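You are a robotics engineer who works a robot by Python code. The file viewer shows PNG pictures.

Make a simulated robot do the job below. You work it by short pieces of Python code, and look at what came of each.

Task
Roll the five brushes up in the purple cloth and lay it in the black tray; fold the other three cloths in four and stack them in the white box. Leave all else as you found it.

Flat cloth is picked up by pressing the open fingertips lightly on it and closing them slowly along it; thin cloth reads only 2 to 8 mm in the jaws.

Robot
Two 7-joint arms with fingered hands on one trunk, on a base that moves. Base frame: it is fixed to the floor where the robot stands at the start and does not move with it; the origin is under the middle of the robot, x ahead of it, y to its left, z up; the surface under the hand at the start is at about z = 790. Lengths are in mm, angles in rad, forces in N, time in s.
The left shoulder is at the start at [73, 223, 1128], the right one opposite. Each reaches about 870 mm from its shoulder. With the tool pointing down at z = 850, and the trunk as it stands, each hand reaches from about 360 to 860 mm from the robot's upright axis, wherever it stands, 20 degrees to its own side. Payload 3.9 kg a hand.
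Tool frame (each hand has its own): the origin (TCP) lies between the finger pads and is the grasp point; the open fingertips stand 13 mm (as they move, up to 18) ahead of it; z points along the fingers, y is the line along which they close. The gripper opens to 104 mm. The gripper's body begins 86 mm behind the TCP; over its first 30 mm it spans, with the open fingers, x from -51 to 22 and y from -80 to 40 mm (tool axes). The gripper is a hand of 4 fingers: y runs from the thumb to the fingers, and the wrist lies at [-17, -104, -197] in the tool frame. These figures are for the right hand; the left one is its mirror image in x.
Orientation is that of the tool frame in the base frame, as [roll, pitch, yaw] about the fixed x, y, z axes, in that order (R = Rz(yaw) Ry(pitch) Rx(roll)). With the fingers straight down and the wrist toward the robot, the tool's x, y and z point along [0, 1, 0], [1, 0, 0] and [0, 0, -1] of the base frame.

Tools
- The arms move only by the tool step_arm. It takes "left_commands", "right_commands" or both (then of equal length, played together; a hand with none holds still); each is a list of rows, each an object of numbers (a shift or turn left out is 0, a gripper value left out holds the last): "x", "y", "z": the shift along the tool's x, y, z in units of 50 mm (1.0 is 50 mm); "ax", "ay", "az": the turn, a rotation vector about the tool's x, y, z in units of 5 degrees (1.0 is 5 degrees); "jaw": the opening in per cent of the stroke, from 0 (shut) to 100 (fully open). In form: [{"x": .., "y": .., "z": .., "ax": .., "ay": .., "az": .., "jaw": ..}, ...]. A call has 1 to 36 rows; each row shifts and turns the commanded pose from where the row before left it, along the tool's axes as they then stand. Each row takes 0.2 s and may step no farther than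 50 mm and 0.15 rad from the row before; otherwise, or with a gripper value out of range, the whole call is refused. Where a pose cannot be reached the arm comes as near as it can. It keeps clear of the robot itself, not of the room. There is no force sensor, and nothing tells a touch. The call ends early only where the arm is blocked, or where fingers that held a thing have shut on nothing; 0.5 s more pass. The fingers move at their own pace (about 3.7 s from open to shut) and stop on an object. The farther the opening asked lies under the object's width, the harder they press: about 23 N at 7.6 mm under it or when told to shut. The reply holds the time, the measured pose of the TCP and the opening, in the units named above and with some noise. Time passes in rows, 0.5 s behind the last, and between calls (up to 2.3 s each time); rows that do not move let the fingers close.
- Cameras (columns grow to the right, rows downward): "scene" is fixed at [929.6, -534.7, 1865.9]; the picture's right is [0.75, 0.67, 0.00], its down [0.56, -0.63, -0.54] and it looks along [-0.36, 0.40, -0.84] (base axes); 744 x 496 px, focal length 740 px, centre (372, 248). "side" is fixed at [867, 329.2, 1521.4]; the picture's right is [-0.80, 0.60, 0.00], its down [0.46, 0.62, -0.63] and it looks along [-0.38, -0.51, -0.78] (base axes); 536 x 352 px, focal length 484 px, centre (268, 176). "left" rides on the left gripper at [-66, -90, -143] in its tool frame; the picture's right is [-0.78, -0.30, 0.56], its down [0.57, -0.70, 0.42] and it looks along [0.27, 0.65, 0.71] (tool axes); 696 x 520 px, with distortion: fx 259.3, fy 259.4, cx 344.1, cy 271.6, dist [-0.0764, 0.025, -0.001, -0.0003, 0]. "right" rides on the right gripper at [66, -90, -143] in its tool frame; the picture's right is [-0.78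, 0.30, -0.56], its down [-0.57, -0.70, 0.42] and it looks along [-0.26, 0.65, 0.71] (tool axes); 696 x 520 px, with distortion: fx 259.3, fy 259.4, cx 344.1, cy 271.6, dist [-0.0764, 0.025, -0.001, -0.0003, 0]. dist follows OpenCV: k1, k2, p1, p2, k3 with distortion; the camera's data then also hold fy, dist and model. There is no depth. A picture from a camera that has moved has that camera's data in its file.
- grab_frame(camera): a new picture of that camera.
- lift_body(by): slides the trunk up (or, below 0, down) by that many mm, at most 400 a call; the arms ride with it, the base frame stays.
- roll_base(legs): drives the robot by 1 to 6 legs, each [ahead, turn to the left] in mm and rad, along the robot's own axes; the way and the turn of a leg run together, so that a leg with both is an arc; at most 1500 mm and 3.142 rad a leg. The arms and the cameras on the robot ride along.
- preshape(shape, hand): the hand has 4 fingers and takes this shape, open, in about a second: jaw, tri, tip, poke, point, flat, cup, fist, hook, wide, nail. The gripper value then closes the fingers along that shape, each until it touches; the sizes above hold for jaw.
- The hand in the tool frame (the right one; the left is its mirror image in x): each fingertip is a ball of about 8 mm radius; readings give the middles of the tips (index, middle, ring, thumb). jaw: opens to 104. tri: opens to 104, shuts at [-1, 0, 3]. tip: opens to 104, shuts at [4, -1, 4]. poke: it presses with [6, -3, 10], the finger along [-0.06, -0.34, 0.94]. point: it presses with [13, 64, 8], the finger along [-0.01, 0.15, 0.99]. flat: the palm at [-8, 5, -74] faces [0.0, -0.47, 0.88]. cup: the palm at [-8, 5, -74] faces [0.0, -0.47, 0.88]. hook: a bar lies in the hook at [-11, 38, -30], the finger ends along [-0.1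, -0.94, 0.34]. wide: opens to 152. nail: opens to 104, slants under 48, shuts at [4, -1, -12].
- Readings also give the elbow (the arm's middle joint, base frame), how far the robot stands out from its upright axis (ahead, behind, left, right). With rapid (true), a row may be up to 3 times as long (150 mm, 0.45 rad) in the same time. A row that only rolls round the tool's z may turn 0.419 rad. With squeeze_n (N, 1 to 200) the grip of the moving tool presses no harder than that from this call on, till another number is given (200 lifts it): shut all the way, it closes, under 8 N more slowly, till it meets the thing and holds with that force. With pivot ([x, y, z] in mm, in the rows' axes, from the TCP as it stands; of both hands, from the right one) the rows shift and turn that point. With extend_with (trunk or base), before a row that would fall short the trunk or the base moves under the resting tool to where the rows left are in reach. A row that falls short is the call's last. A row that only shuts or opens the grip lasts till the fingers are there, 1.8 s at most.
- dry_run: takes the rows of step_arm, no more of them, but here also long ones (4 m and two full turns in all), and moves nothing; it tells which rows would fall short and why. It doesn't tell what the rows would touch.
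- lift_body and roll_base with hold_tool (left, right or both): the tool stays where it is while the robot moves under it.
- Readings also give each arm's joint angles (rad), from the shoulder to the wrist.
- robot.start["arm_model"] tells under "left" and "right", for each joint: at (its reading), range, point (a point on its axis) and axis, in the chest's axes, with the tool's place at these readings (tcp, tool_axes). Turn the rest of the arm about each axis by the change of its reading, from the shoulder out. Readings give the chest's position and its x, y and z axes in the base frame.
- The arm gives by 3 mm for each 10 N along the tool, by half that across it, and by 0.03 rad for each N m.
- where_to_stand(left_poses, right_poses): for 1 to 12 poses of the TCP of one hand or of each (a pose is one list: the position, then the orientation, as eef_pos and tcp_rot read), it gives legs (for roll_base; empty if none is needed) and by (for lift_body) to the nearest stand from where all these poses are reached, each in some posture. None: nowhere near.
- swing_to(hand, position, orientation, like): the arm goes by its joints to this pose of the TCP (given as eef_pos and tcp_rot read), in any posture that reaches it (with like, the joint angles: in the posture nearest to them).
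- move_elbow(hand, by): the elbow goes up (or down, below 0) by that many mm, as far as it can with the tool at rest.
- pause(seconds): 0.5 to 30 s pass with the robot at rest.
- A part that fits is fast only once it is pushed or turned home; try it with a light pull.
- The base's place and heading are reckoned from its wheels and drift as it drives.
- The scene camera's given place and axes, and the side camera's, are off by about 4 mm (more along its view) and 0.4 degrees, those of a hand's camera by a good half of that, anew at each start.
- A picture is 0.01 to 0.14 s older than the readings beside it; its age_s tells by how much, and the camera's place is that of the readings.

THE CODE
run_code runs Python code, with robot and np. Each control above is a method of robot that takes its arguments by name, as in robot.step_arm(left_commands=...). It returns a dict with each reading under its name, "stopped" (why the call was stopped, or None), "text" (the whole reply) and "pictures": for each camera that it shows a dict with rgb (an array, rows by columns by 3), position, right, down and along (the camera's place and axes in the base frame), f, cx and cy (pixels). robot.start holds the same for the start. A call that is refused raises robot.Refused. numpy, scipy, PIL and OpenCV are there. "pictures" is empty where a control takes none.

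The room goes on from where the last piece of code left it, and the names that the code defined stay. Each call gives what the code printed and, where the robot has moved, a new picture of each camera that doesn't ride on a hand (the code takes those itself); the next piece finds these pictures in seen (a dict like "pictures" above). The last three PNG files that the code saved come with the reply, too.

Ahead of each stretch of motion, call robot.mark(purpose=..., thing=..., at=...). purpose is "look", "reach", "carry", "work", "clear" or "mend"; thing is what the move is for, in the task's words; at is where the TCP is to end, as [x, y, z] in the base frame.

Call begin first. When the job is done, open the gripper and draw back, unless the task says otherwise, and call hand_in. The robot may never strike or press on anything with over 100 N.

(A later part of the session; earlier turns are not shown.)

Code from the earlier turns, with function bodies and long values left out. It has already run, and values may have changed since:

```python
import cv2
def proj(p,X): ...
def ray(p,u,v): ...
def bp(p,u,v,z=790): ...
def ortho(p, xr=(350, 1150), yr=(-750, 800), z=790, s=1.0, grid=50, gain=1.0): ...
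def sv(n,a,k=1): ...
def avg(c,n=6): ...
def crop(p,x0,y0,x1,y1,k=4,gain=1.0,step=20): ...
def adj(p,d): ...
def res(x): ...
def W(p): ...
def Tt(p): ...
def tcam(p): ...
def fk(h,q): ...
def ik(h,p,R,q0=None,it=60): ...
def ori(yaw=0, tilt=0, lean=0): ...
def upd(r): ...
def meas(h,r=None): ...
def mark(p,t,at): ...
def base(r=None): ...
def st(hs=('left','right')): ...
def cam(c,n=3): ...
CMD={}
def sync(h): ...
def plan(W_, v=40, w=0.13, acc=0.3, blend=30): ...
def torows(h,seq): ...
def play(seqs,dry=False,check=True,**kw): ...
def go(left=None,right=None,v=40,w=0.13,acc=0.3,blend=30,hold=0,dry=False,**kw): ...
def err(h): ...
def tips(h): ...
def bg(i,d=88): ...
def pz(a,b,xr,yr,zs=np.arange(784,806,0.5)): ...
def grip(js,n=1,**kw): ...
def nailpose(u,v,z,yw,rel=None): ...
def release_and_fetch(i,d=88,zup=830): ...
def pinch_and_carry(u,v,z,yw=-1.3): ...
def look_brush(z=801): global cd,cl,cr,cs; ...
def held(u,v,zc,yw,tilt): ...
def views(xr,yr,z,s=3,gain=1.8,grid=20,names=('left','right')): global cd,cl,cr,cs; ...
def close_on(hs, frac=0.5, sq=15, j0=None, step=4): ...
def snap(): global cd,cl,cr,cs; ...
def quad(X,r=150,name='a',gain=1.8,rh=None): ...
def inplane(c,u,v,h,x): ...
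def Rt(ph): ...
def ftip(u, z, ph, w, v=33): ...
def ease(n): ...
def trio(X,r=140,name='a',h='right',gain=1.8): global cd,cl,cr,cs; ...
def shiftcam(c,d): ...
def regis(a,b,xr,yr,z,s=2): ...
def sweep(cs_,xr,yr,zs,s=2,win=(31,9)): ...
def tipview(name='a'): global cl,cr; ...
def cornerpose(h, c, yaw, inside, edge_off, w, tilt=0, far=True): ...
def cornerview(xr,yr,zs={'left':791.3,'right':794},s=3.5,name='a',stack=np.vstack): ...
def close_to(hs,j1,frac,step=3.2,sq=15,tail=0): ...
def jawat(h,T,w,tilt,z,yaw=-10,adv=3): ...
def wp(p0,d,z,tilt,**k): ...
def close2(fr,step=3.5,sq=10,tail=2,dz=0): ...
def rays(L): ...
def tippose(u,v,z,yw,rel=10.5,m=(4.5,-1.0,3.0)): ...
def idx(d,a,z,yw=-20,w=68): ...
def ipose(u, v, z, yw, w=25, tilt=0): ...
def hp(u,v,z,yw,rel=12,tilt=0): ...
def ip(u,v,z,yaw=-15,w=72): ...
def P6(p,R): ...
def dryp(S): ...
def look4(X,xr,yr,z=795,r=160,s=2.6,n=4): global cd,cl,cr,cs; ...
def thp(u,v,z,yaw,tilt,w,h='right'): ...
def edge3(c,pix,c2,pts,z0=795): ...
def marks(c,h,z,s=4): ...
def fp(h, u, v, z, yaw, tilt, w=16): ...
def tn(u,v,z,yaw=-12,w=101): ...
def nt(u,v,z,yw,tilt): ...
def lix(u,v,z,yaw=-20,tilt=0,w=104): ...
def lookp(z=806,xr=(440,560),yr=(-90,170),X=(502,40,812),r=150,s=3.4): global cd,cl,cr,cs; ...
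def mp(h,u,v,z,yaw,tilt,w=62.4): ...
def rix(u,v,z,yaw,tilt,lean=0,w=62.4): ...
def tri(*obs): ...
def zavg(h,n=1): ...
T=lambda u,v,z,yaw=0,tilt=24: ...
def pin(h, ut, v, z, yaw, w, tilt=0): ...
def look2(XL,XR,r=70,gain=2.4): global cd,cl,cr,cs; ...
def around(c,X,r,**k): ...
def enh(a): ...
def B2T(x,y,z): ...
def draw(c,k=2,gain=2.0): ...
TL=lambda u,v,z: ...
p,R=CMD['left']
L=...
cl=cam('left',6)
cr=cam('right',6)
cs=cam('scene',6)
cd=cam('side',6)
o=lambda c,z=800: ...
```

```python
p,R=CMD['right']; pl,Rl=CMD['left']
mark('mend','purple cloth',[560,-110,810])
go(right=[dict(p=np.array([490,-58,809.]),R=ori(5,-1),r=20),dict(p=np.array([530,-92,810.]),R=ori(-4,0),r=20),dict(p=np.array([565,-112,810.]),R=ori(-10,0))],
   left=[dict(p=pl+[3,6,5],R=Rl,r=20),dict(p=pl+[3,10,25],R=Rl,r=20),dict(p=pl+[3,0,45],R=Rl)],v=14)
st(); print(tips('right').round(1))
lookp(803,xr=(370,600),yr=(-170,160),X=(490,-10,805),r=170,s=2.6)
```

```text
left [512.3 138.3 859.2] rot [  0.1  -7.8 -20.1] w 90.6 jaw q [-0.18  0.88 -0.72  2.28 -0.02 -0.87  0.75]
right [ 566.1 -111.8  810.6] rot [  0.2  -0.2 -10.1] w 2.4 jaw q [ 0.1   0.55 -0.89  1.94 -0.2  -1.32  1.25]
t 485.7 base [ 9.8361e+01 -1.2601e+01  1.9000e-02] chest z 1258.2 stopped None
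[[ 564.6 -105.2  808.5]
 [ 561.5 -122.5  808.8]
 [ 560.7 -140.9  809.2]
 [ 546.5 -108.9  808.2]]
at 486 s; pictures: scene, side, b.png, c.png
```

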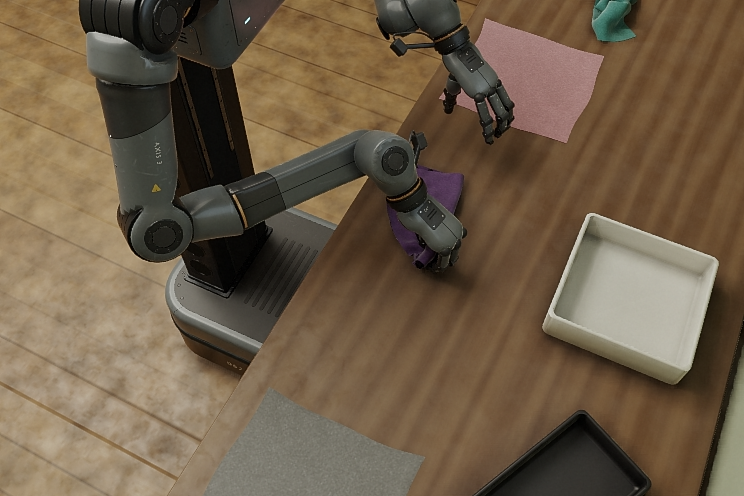

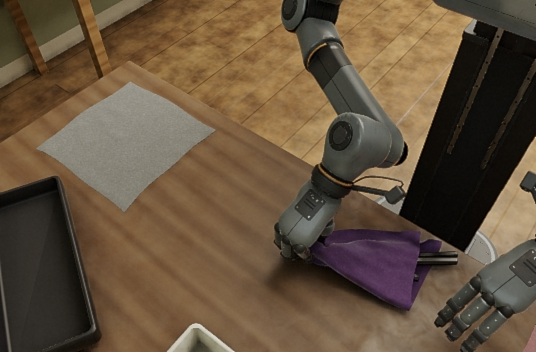

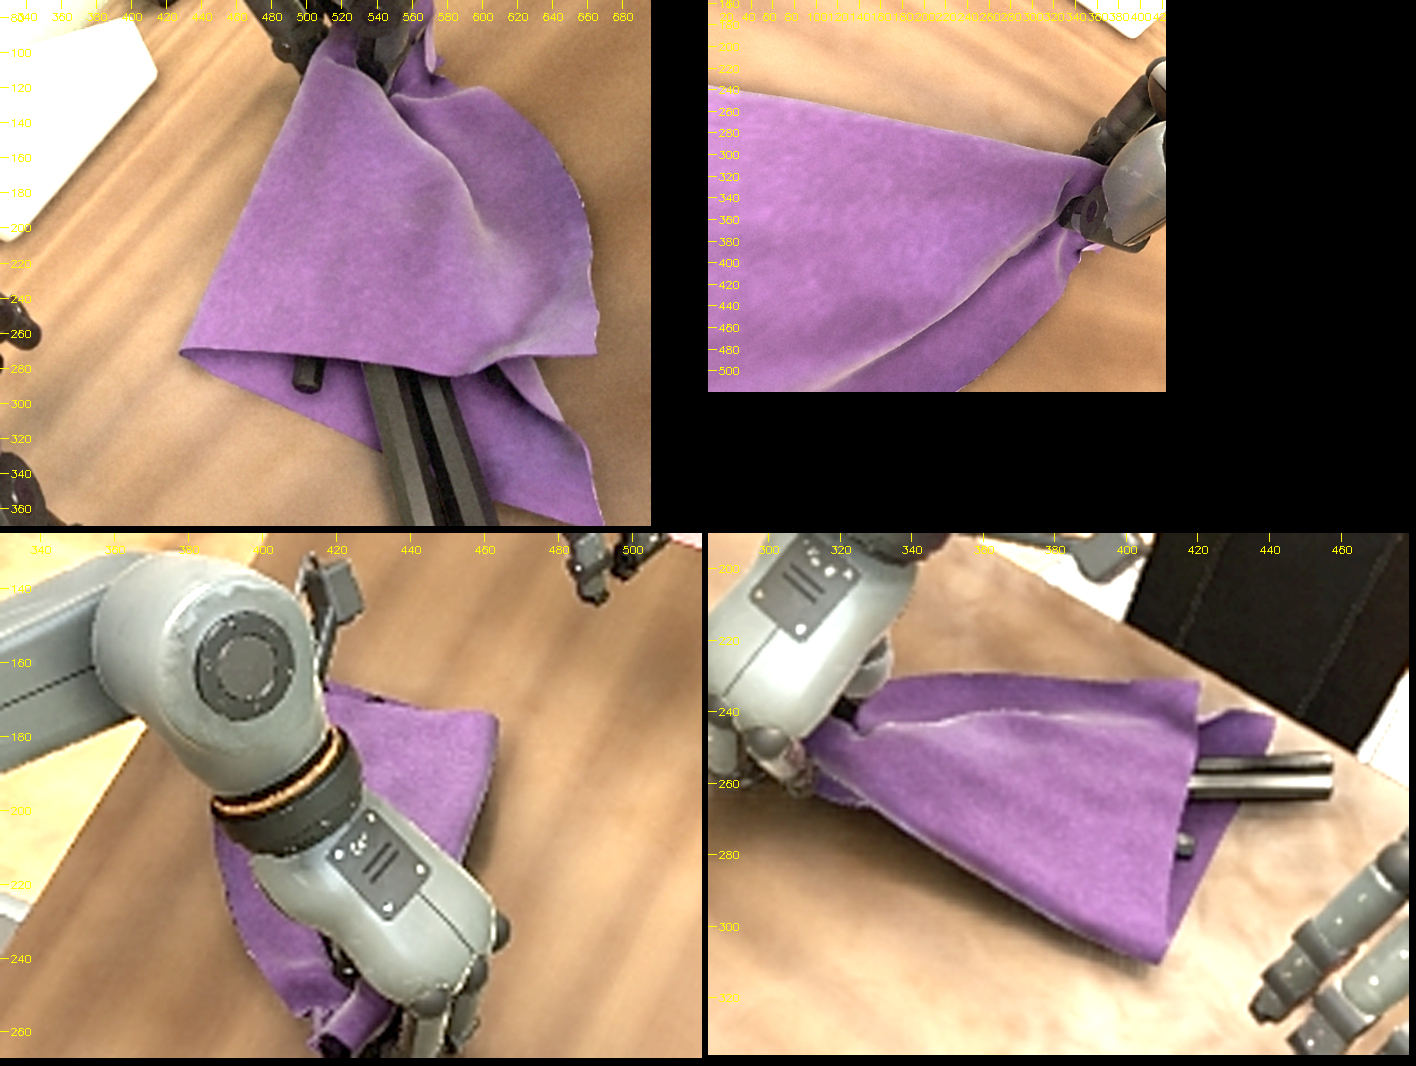

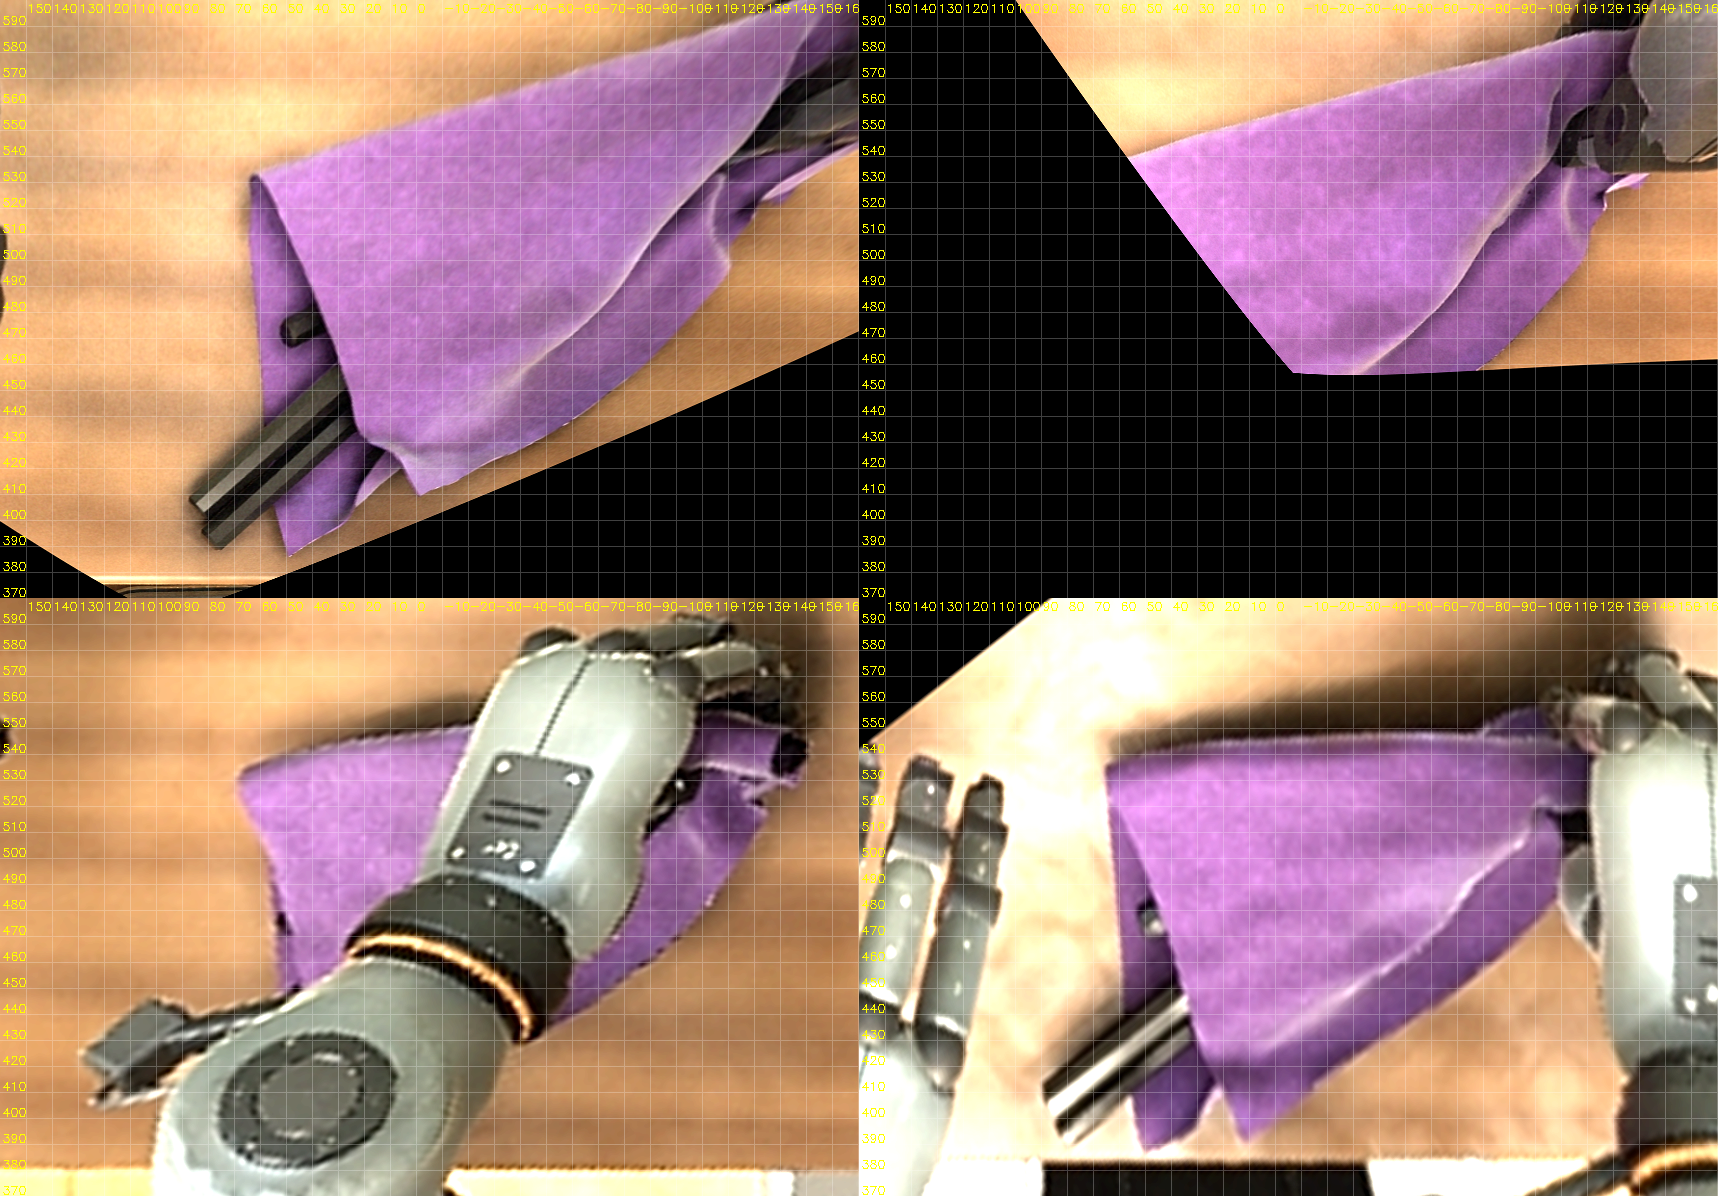

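```python
p,R=CMD['right']
mark('mend','purple cloth',[560,-150,880])
play({'right':[(p,R,30),(p,R,60),(p,R,60),(p+[0,0,4],R,60)]},squeeze_n=12)
go(right=[dict(p=p+[0,-6,45],R=R,r=20),dict(p=np.array([530,-150,885.]),R=ori(20,0),jaw=45)],v=25)
st()
lookp(800,xr=(370,620),yr=(-190,110),X=(490,-50,805),r=170,s=2.8)
```

```text
left [512.1 138.4 859. ] rot [  0.1  -7.8 -20.1] w 90.6 jaw q [-0.18  0.88 -0.72  2.28 -0.02 -0.87  0.75]
right [ 530.2 -150.3  885.8] rot [-0.3  0.  19.8] w 46.4 jaw q [ 0.02  0.94 -0.74  2.33  0.21 -1.11  0.79]
t 490.2 base [ 9.8457e+01 -1.2628e+01  1.9000e-02] chest z 1258.6 stopped None
at 490 s; pictures: scene, side, b.png, c.png
```

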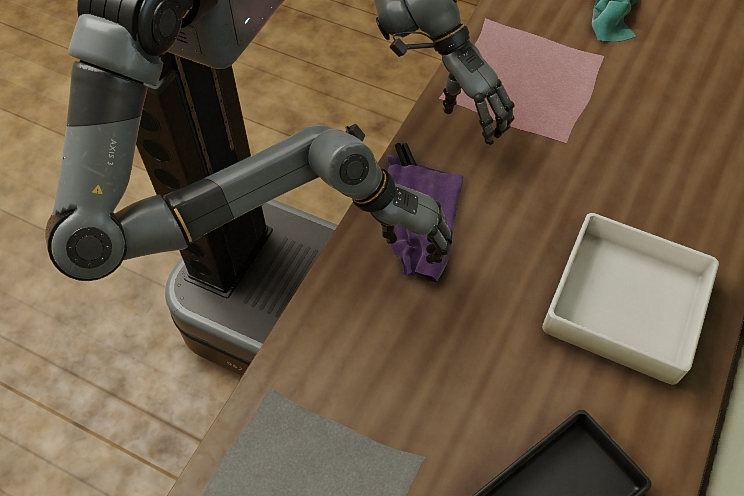

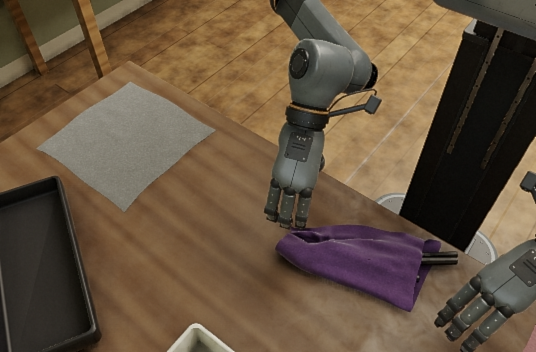

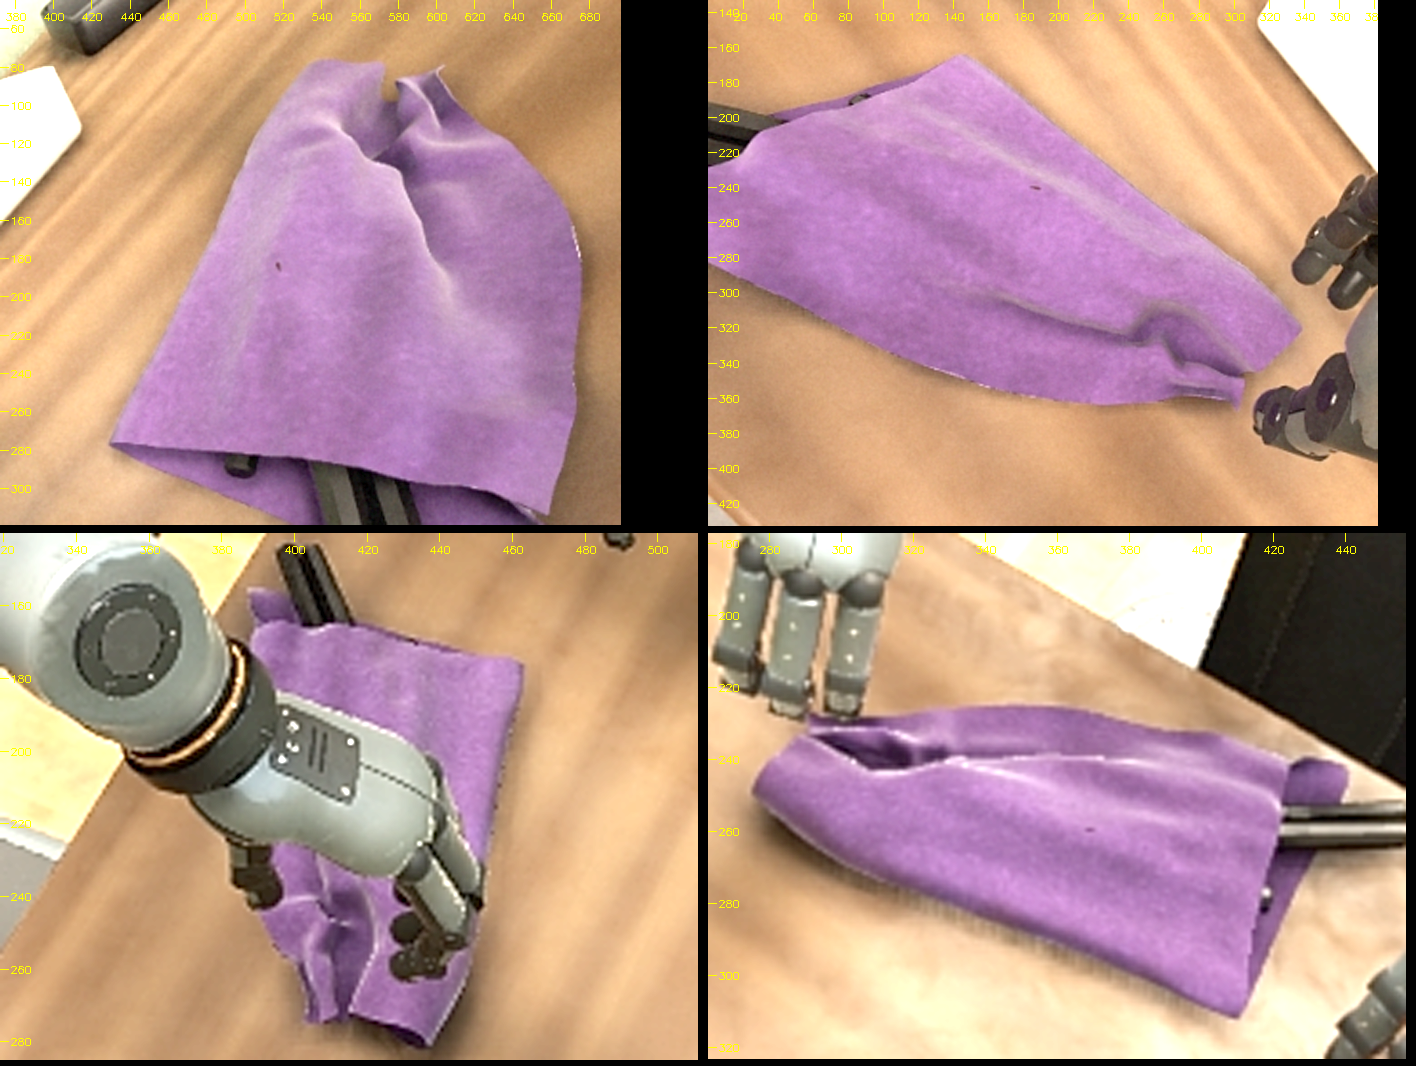

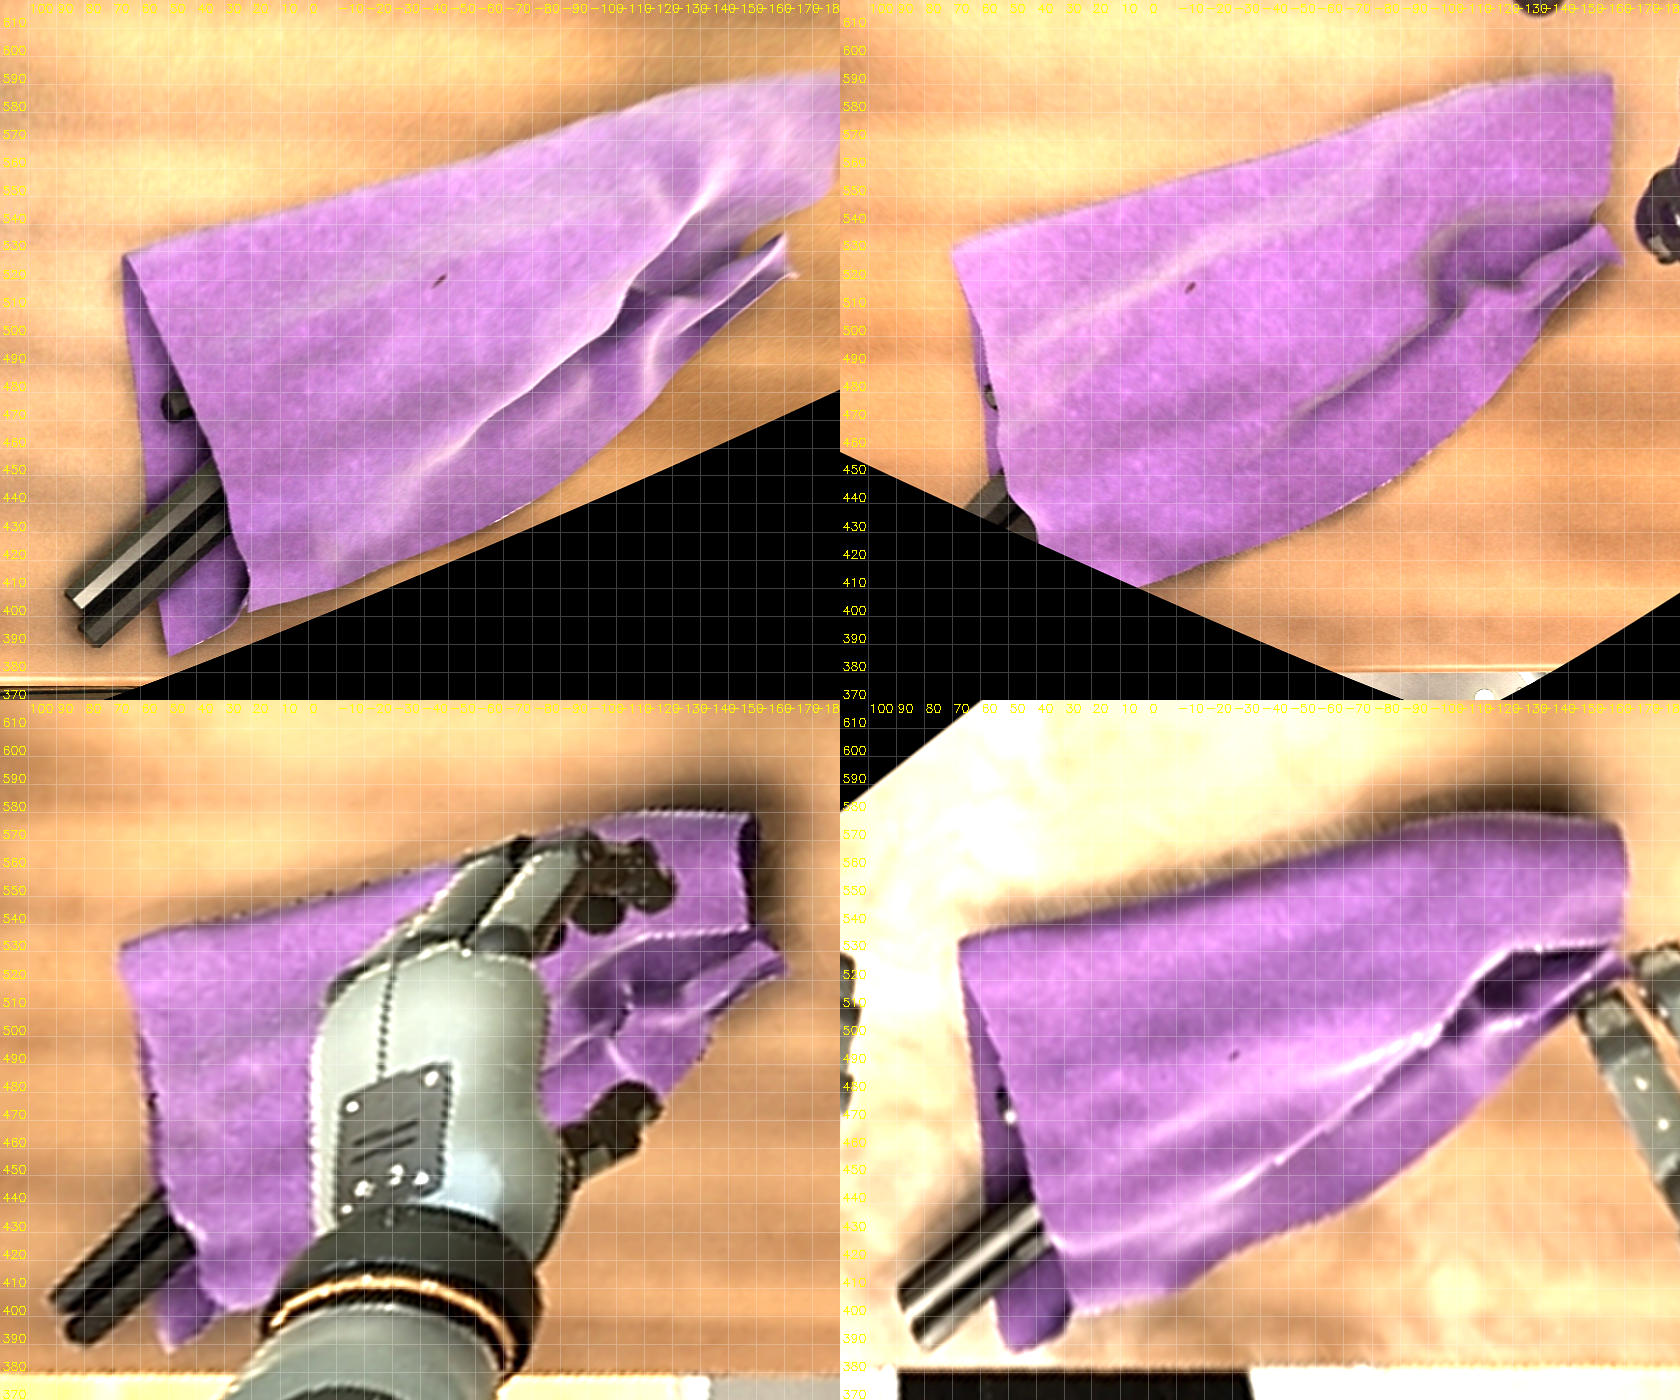

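```python
print(st())
```

```text
left [512.1 138.4 859. ] rot [  0.1  -7.8 -20.1] w 90.6 jaw q [-0.18  0.88 -0.72  2.28 -0.02 -0.87  0.75]
right [ 530.2 -150.3  885.8] rot [-0.3  0.  19.8] w 46.4 jaw q [ 0.02  0.94 -0.74  2.33  0.21 -1.11  0.79]
t 490.2 base [ 9.8457e+01 -1.2628e+01  1.9000e-02] chest z 1258.6 stopped None
None
at 490 s; pictures: none, as the robot has not moved
```

```python
lookp(z=800,xr=(370,640),yr=(-220,160),X=(480,-20,805),r=220,s=1.9)
sv('a',np.vstack([cv2.resize(enh(cs['rgb']),(1116,744))]))
```

```text
at 490 s; pictures: b.png, c.png, a.png
```

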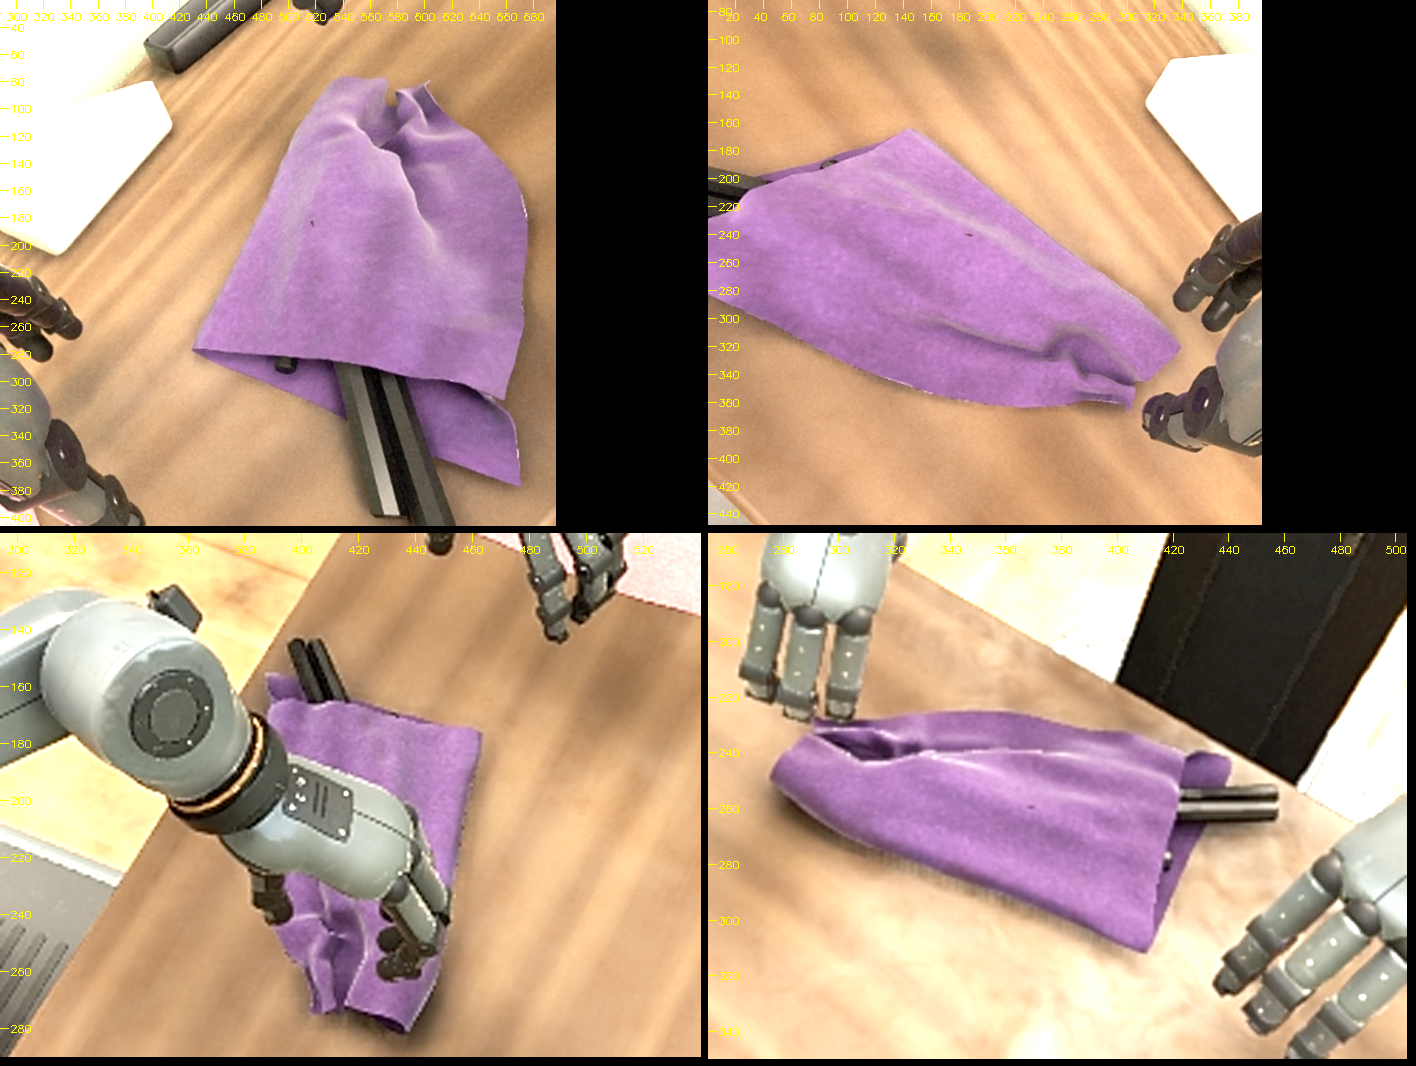

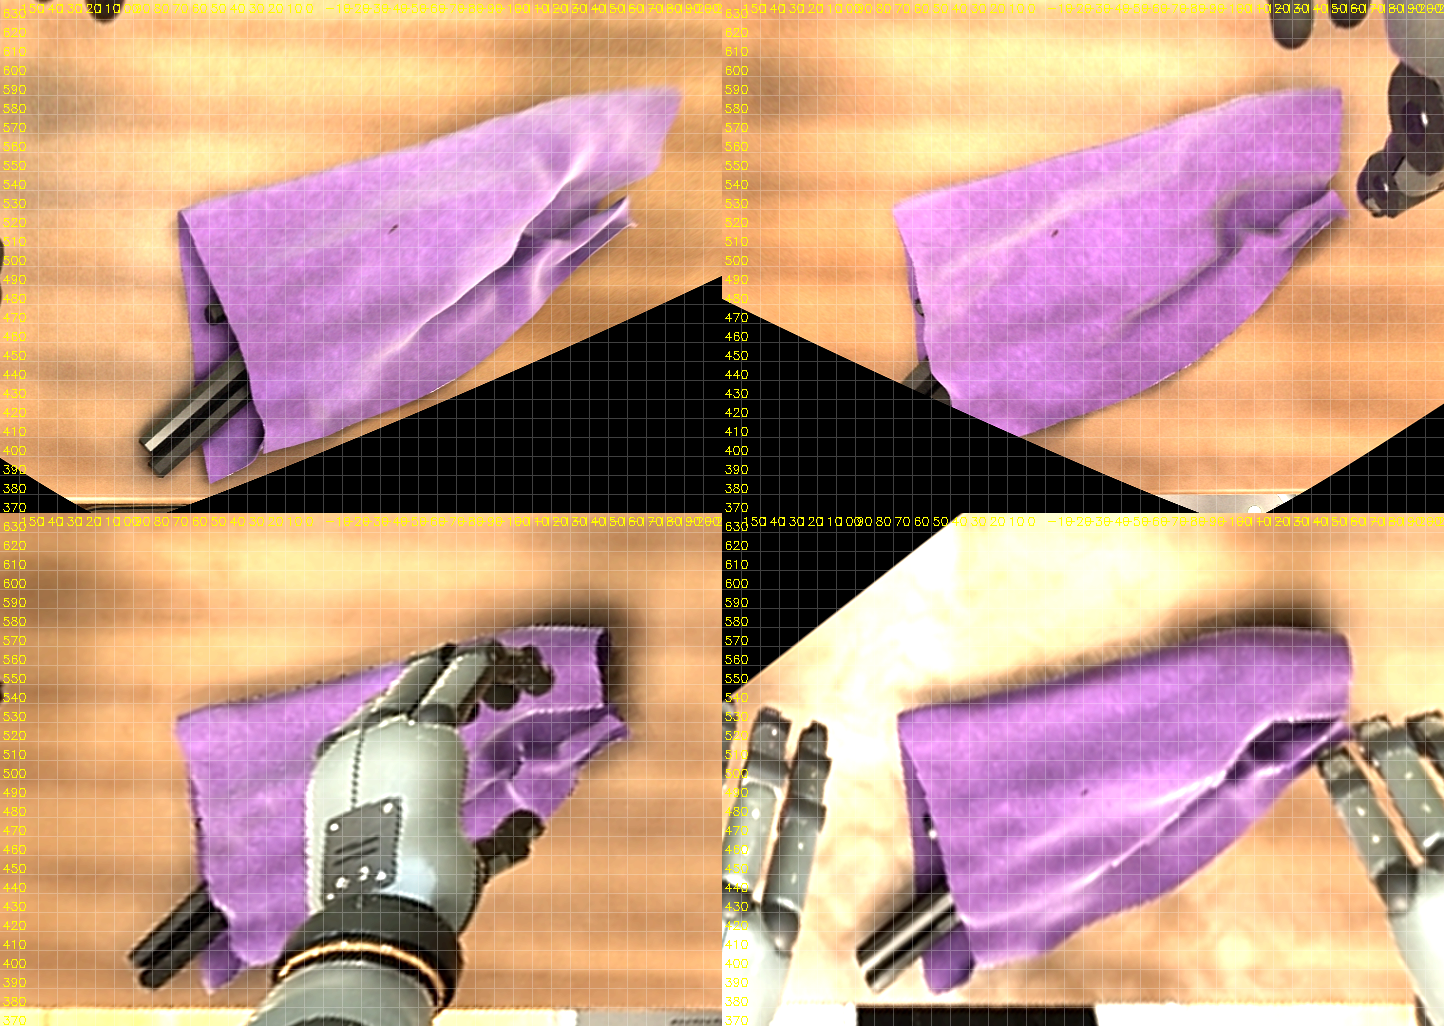

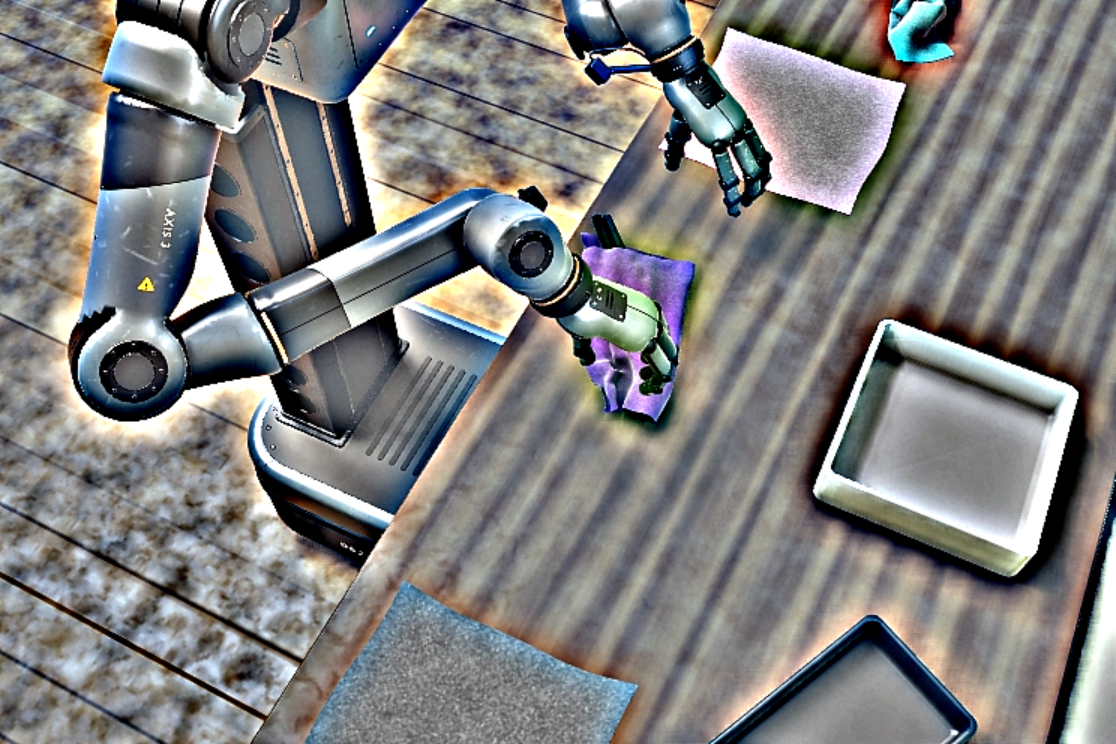

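```python
def big(c,X,r,k=700,gain=2.2):
    return around(c,np.array(X,float),r,gain=gain)
cl=cam('left',8); cr=cam('right',8); cs=cam('scene',8); cd=cam('side',8)
quad(np.array([525,-130,805.]),r=75,name='a',gain=2.0)
quad(np.array([420,20,800.]),r=80,name='b',gain=2.0)
```

```text
at 490 s; pictures: a.png, b.png
```

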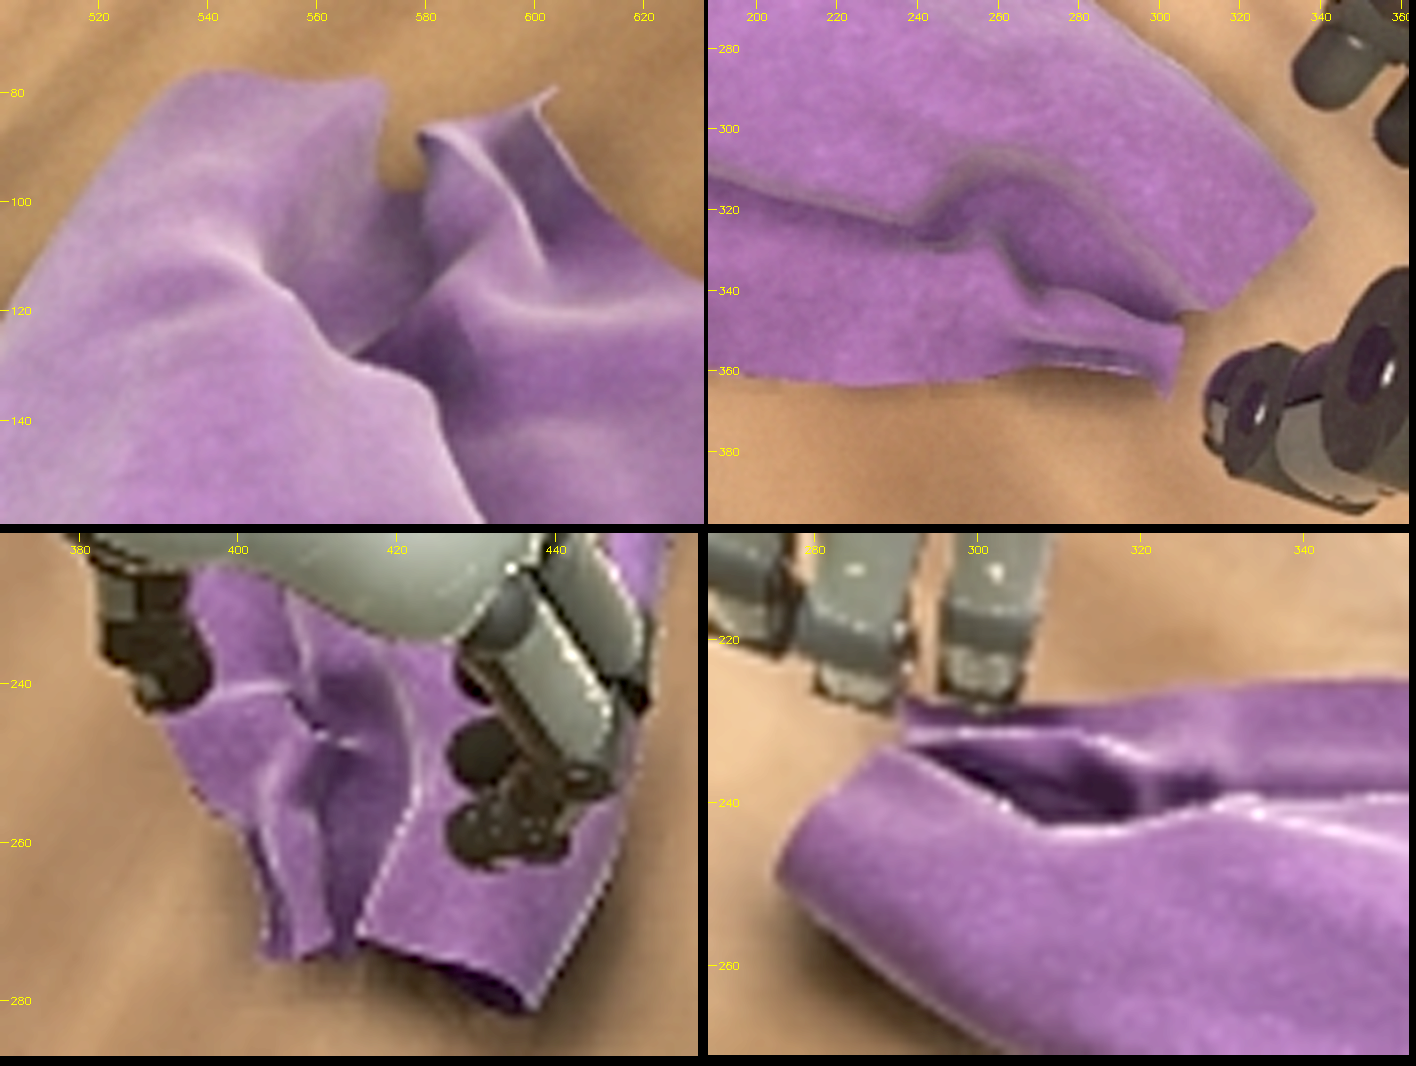

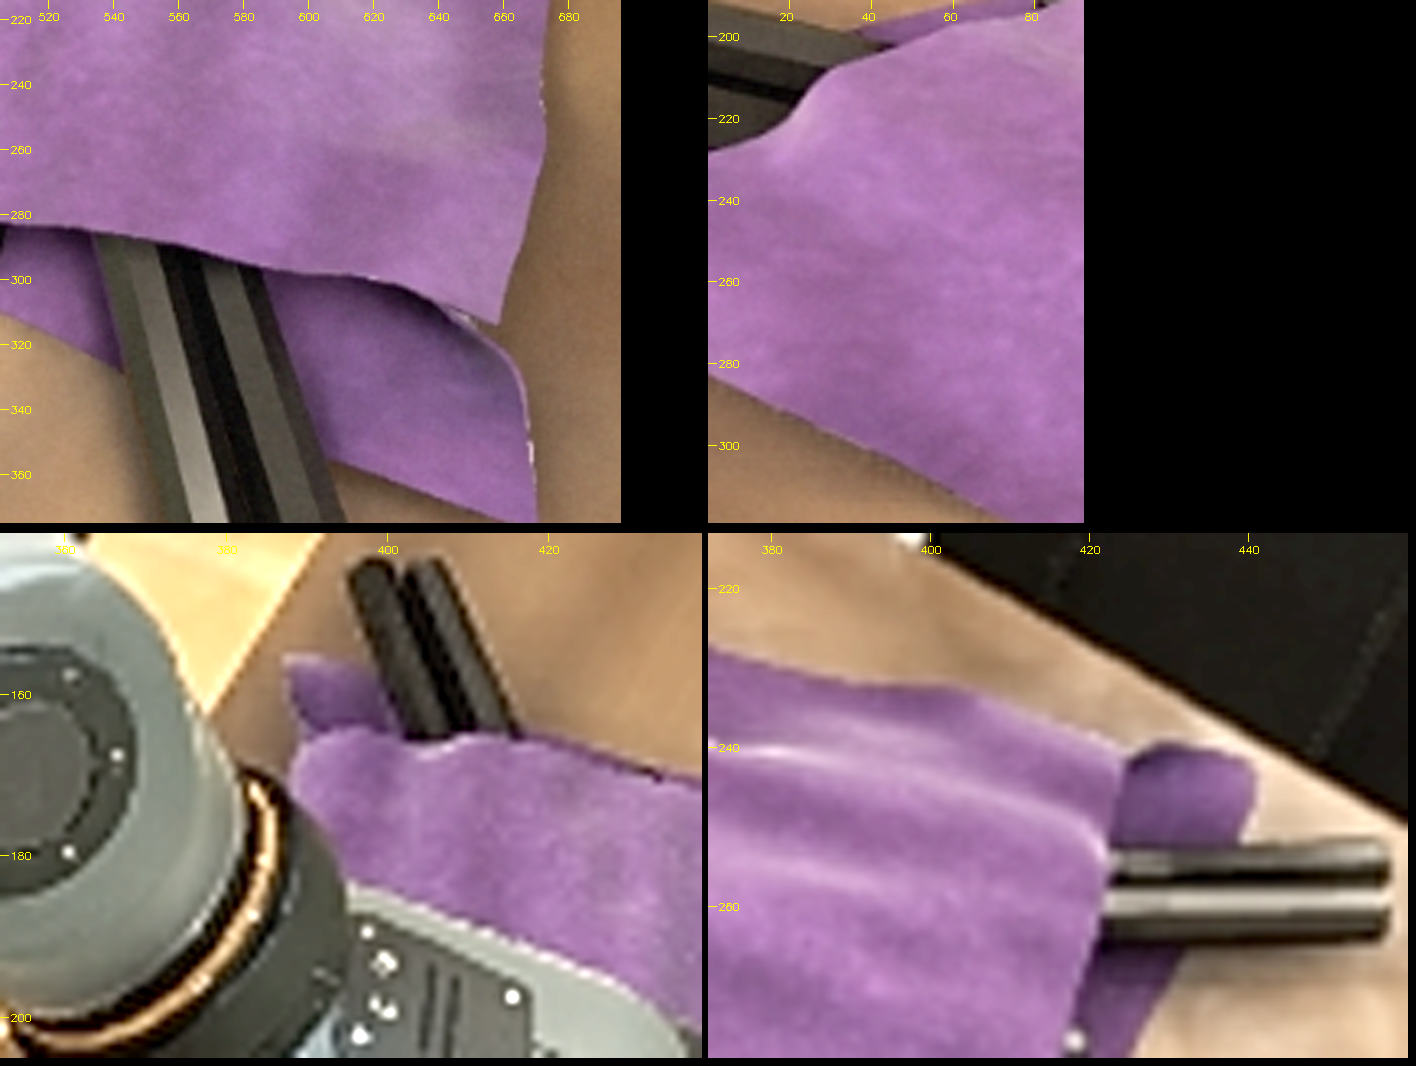

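```python
print('O right corner',tri((cl,604,79),(cr,303,366),(cd,290.5,227)))
print('ridge end',tri((cl,579,88),(cr,306,349),(cs,410,273)))
print('ridge end2',tri((cl,579,88),(cr,306,349)))
print('tube rear top',tri((cl,572,79),(cr,315,345),(cs,416.5,272),(cd,289,233)))
print('tube front',tri((cr,338,321),(cs,438,280.5),(cd,275,248.5)))
print('O left corner',tri((cl,659,313),(cd,424,241)))
print('I left corner',tri((cl,669,374),(cs,387,155.5),(cd,441,244)))
for px in [(225,364),(190,361),(150,350),(100,330),(50,306),(0,282)]: print(px,bp(cr,*px,794))
print(robot.start.keys())
```

```text
O right corner (array([ 523.5, -171.5,  802.3]), [3.5, 3.5, 1.4])
ridge end (array([ 534.7, -162.6,  803.8]), [1.5, 4.7, 3.3])
ridge end2 (array([ 534.5, -159.9,  806.3]), [2.9, 2.9])
tube rear top (array([ 542. , -163.3,  812.6]), [2.8, 2.4, 1.5, 0.7])
tube front (array([ 581.7, -162.9,  813.5]), [0.8, 0.6, 0.8])
O left corner (array([402.1,  23.8, 801.3]), [2.2, 2.2])
I left corner (array([387.1,  49.8, 798.6]), [1.9, 0.7, 2.1])
(225, 364) [ 479.23087904 -122.21032389  794.        ]
(190, 361) [ 461.33410128 -103.13838064  794.        ]
(150, 350) [445.9747906  -79.13672596 794.        ]
(100, 330) [431.03008476 -48.51235739 794.        ]
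(50, 306) [419.41461812 -18.73648715 794.        ]
(0, 282) [410.12101834   7.5879858  794.        ]
dict_keys(['stopped', 'text', 't', 'left_eef_pos', 'left_tcp_rot', 'left_grip_width', 'left_shape', 'left_fingertips', 'left_joint angles', 'left_elbow', 'right_eef_pos', 'right_tcp_rot', 'right_grip_width', 'right_shape', 'right_fingertips', 'right_joint angles', 'right_elbow', 'trunk travel left (down, up)', 'robot x, y, heading', 'stands out', 'chest position', 'chest axes', 'pictures', 'arm_model'])
at 490 s; pictures: none, as the robot has not moved
```

```python
def tipsat(h,q,w):
    sx=1 if h=='right' else -1; f=w/104.
    t=np.array([[sx*(7+5*f),w/2+7.6,4],[sx*-11,w/2+8,4.2],[sx*(-30-5*f),w/2+8,0],[0,-(w/2+8.5),3]])
    return t@q['R'].T+q['p']
def withm(c,P,rad=8):
    d=dict(c); im=c['rgb'].copy().astype(np.uint8); d['rgb']=im; return d
def show(P,X,r,name='a',gain=2.0,cams=None):
    cams=cams or (cl,cr,cs,cd); out=[]
    for c in cams:
        X=np.array(X,float); uv=proj(c,X[None])[0]
        dist=np.linalg.norm(X-np.array(c['position'])); f=c['f']; hw=max(8,r*f/dist)
        if not np.all(np.isfinite(uv)): out.append(np.zeros((520,700,3),np.uint8)); continue
        k=350/hw; M=np.array([[k,0,350-k*(uv[0]-0.5)],[0,k,260-k*(uv[1]-0.5)]])
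        im=cv2.warpAffine(c['rgb'],M,(700,520),flags=cv2.INTER_CUBIC); im=(255*np.clip(im/255.*gain,0,1)**0.8).astype(np.uint8)
        for p in P:
            p=np.array(p,float); q=proj(c,p[None])[0]
            if not np.all(np.isfinite(q)): continue
            rr=8*f/np.linalg.norm(p-np.array(c['position']))*k
            cc=(int(350+k*(q[0]-uv[0])),int(260+k*(q[1]-uv[1]))); cv2.circle(im,cc,int(rr),(255,255,0),1); cv2.circle(im,cc,2,(255,255,0),-1)
        out.append(im)
    sv(name,np.vstack([np.hstack(out[:2]),np.hstack(out[2:])]))
for px in [(413,245),(413,258),(413,268),(404,255),(408,265)]: print(px,bp(cs,*px,797).round(),bp(cs,*px,805).round())
q=fp('right',526,-141,802.5,25,0,w=26)
P=tipsat('right',q,26); print(q['p'],P)
show(P,(520,-140,803),80)
```

```text
(413, 245) [ 512. -108.  797.] [ 514. -113.  805.]
(413, 258) [ 523. -132.  797.] [ 525. -137.  805.]
(413, 268) [ 532. -150.  797.] [ 533. -155.  805.]
(404, 255) [ 507. -134.  797.] [ 509. -138.  805.]
(408, 265) [ 522. -149.  797.] [ 523. -153.  805.]
[ 506.54491821 -148.96867571  806.7       ] [[ 521.72825796 -132.78570027  802.7       ]
 [ 530.22618262 -150.06307787  802.5       ]
 [ 538.78420242 -168.41581056  806.7       ]
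 [ 487.05930079 -158.05496834  803.7       ]]
at 490 s; pictures: a.png
```

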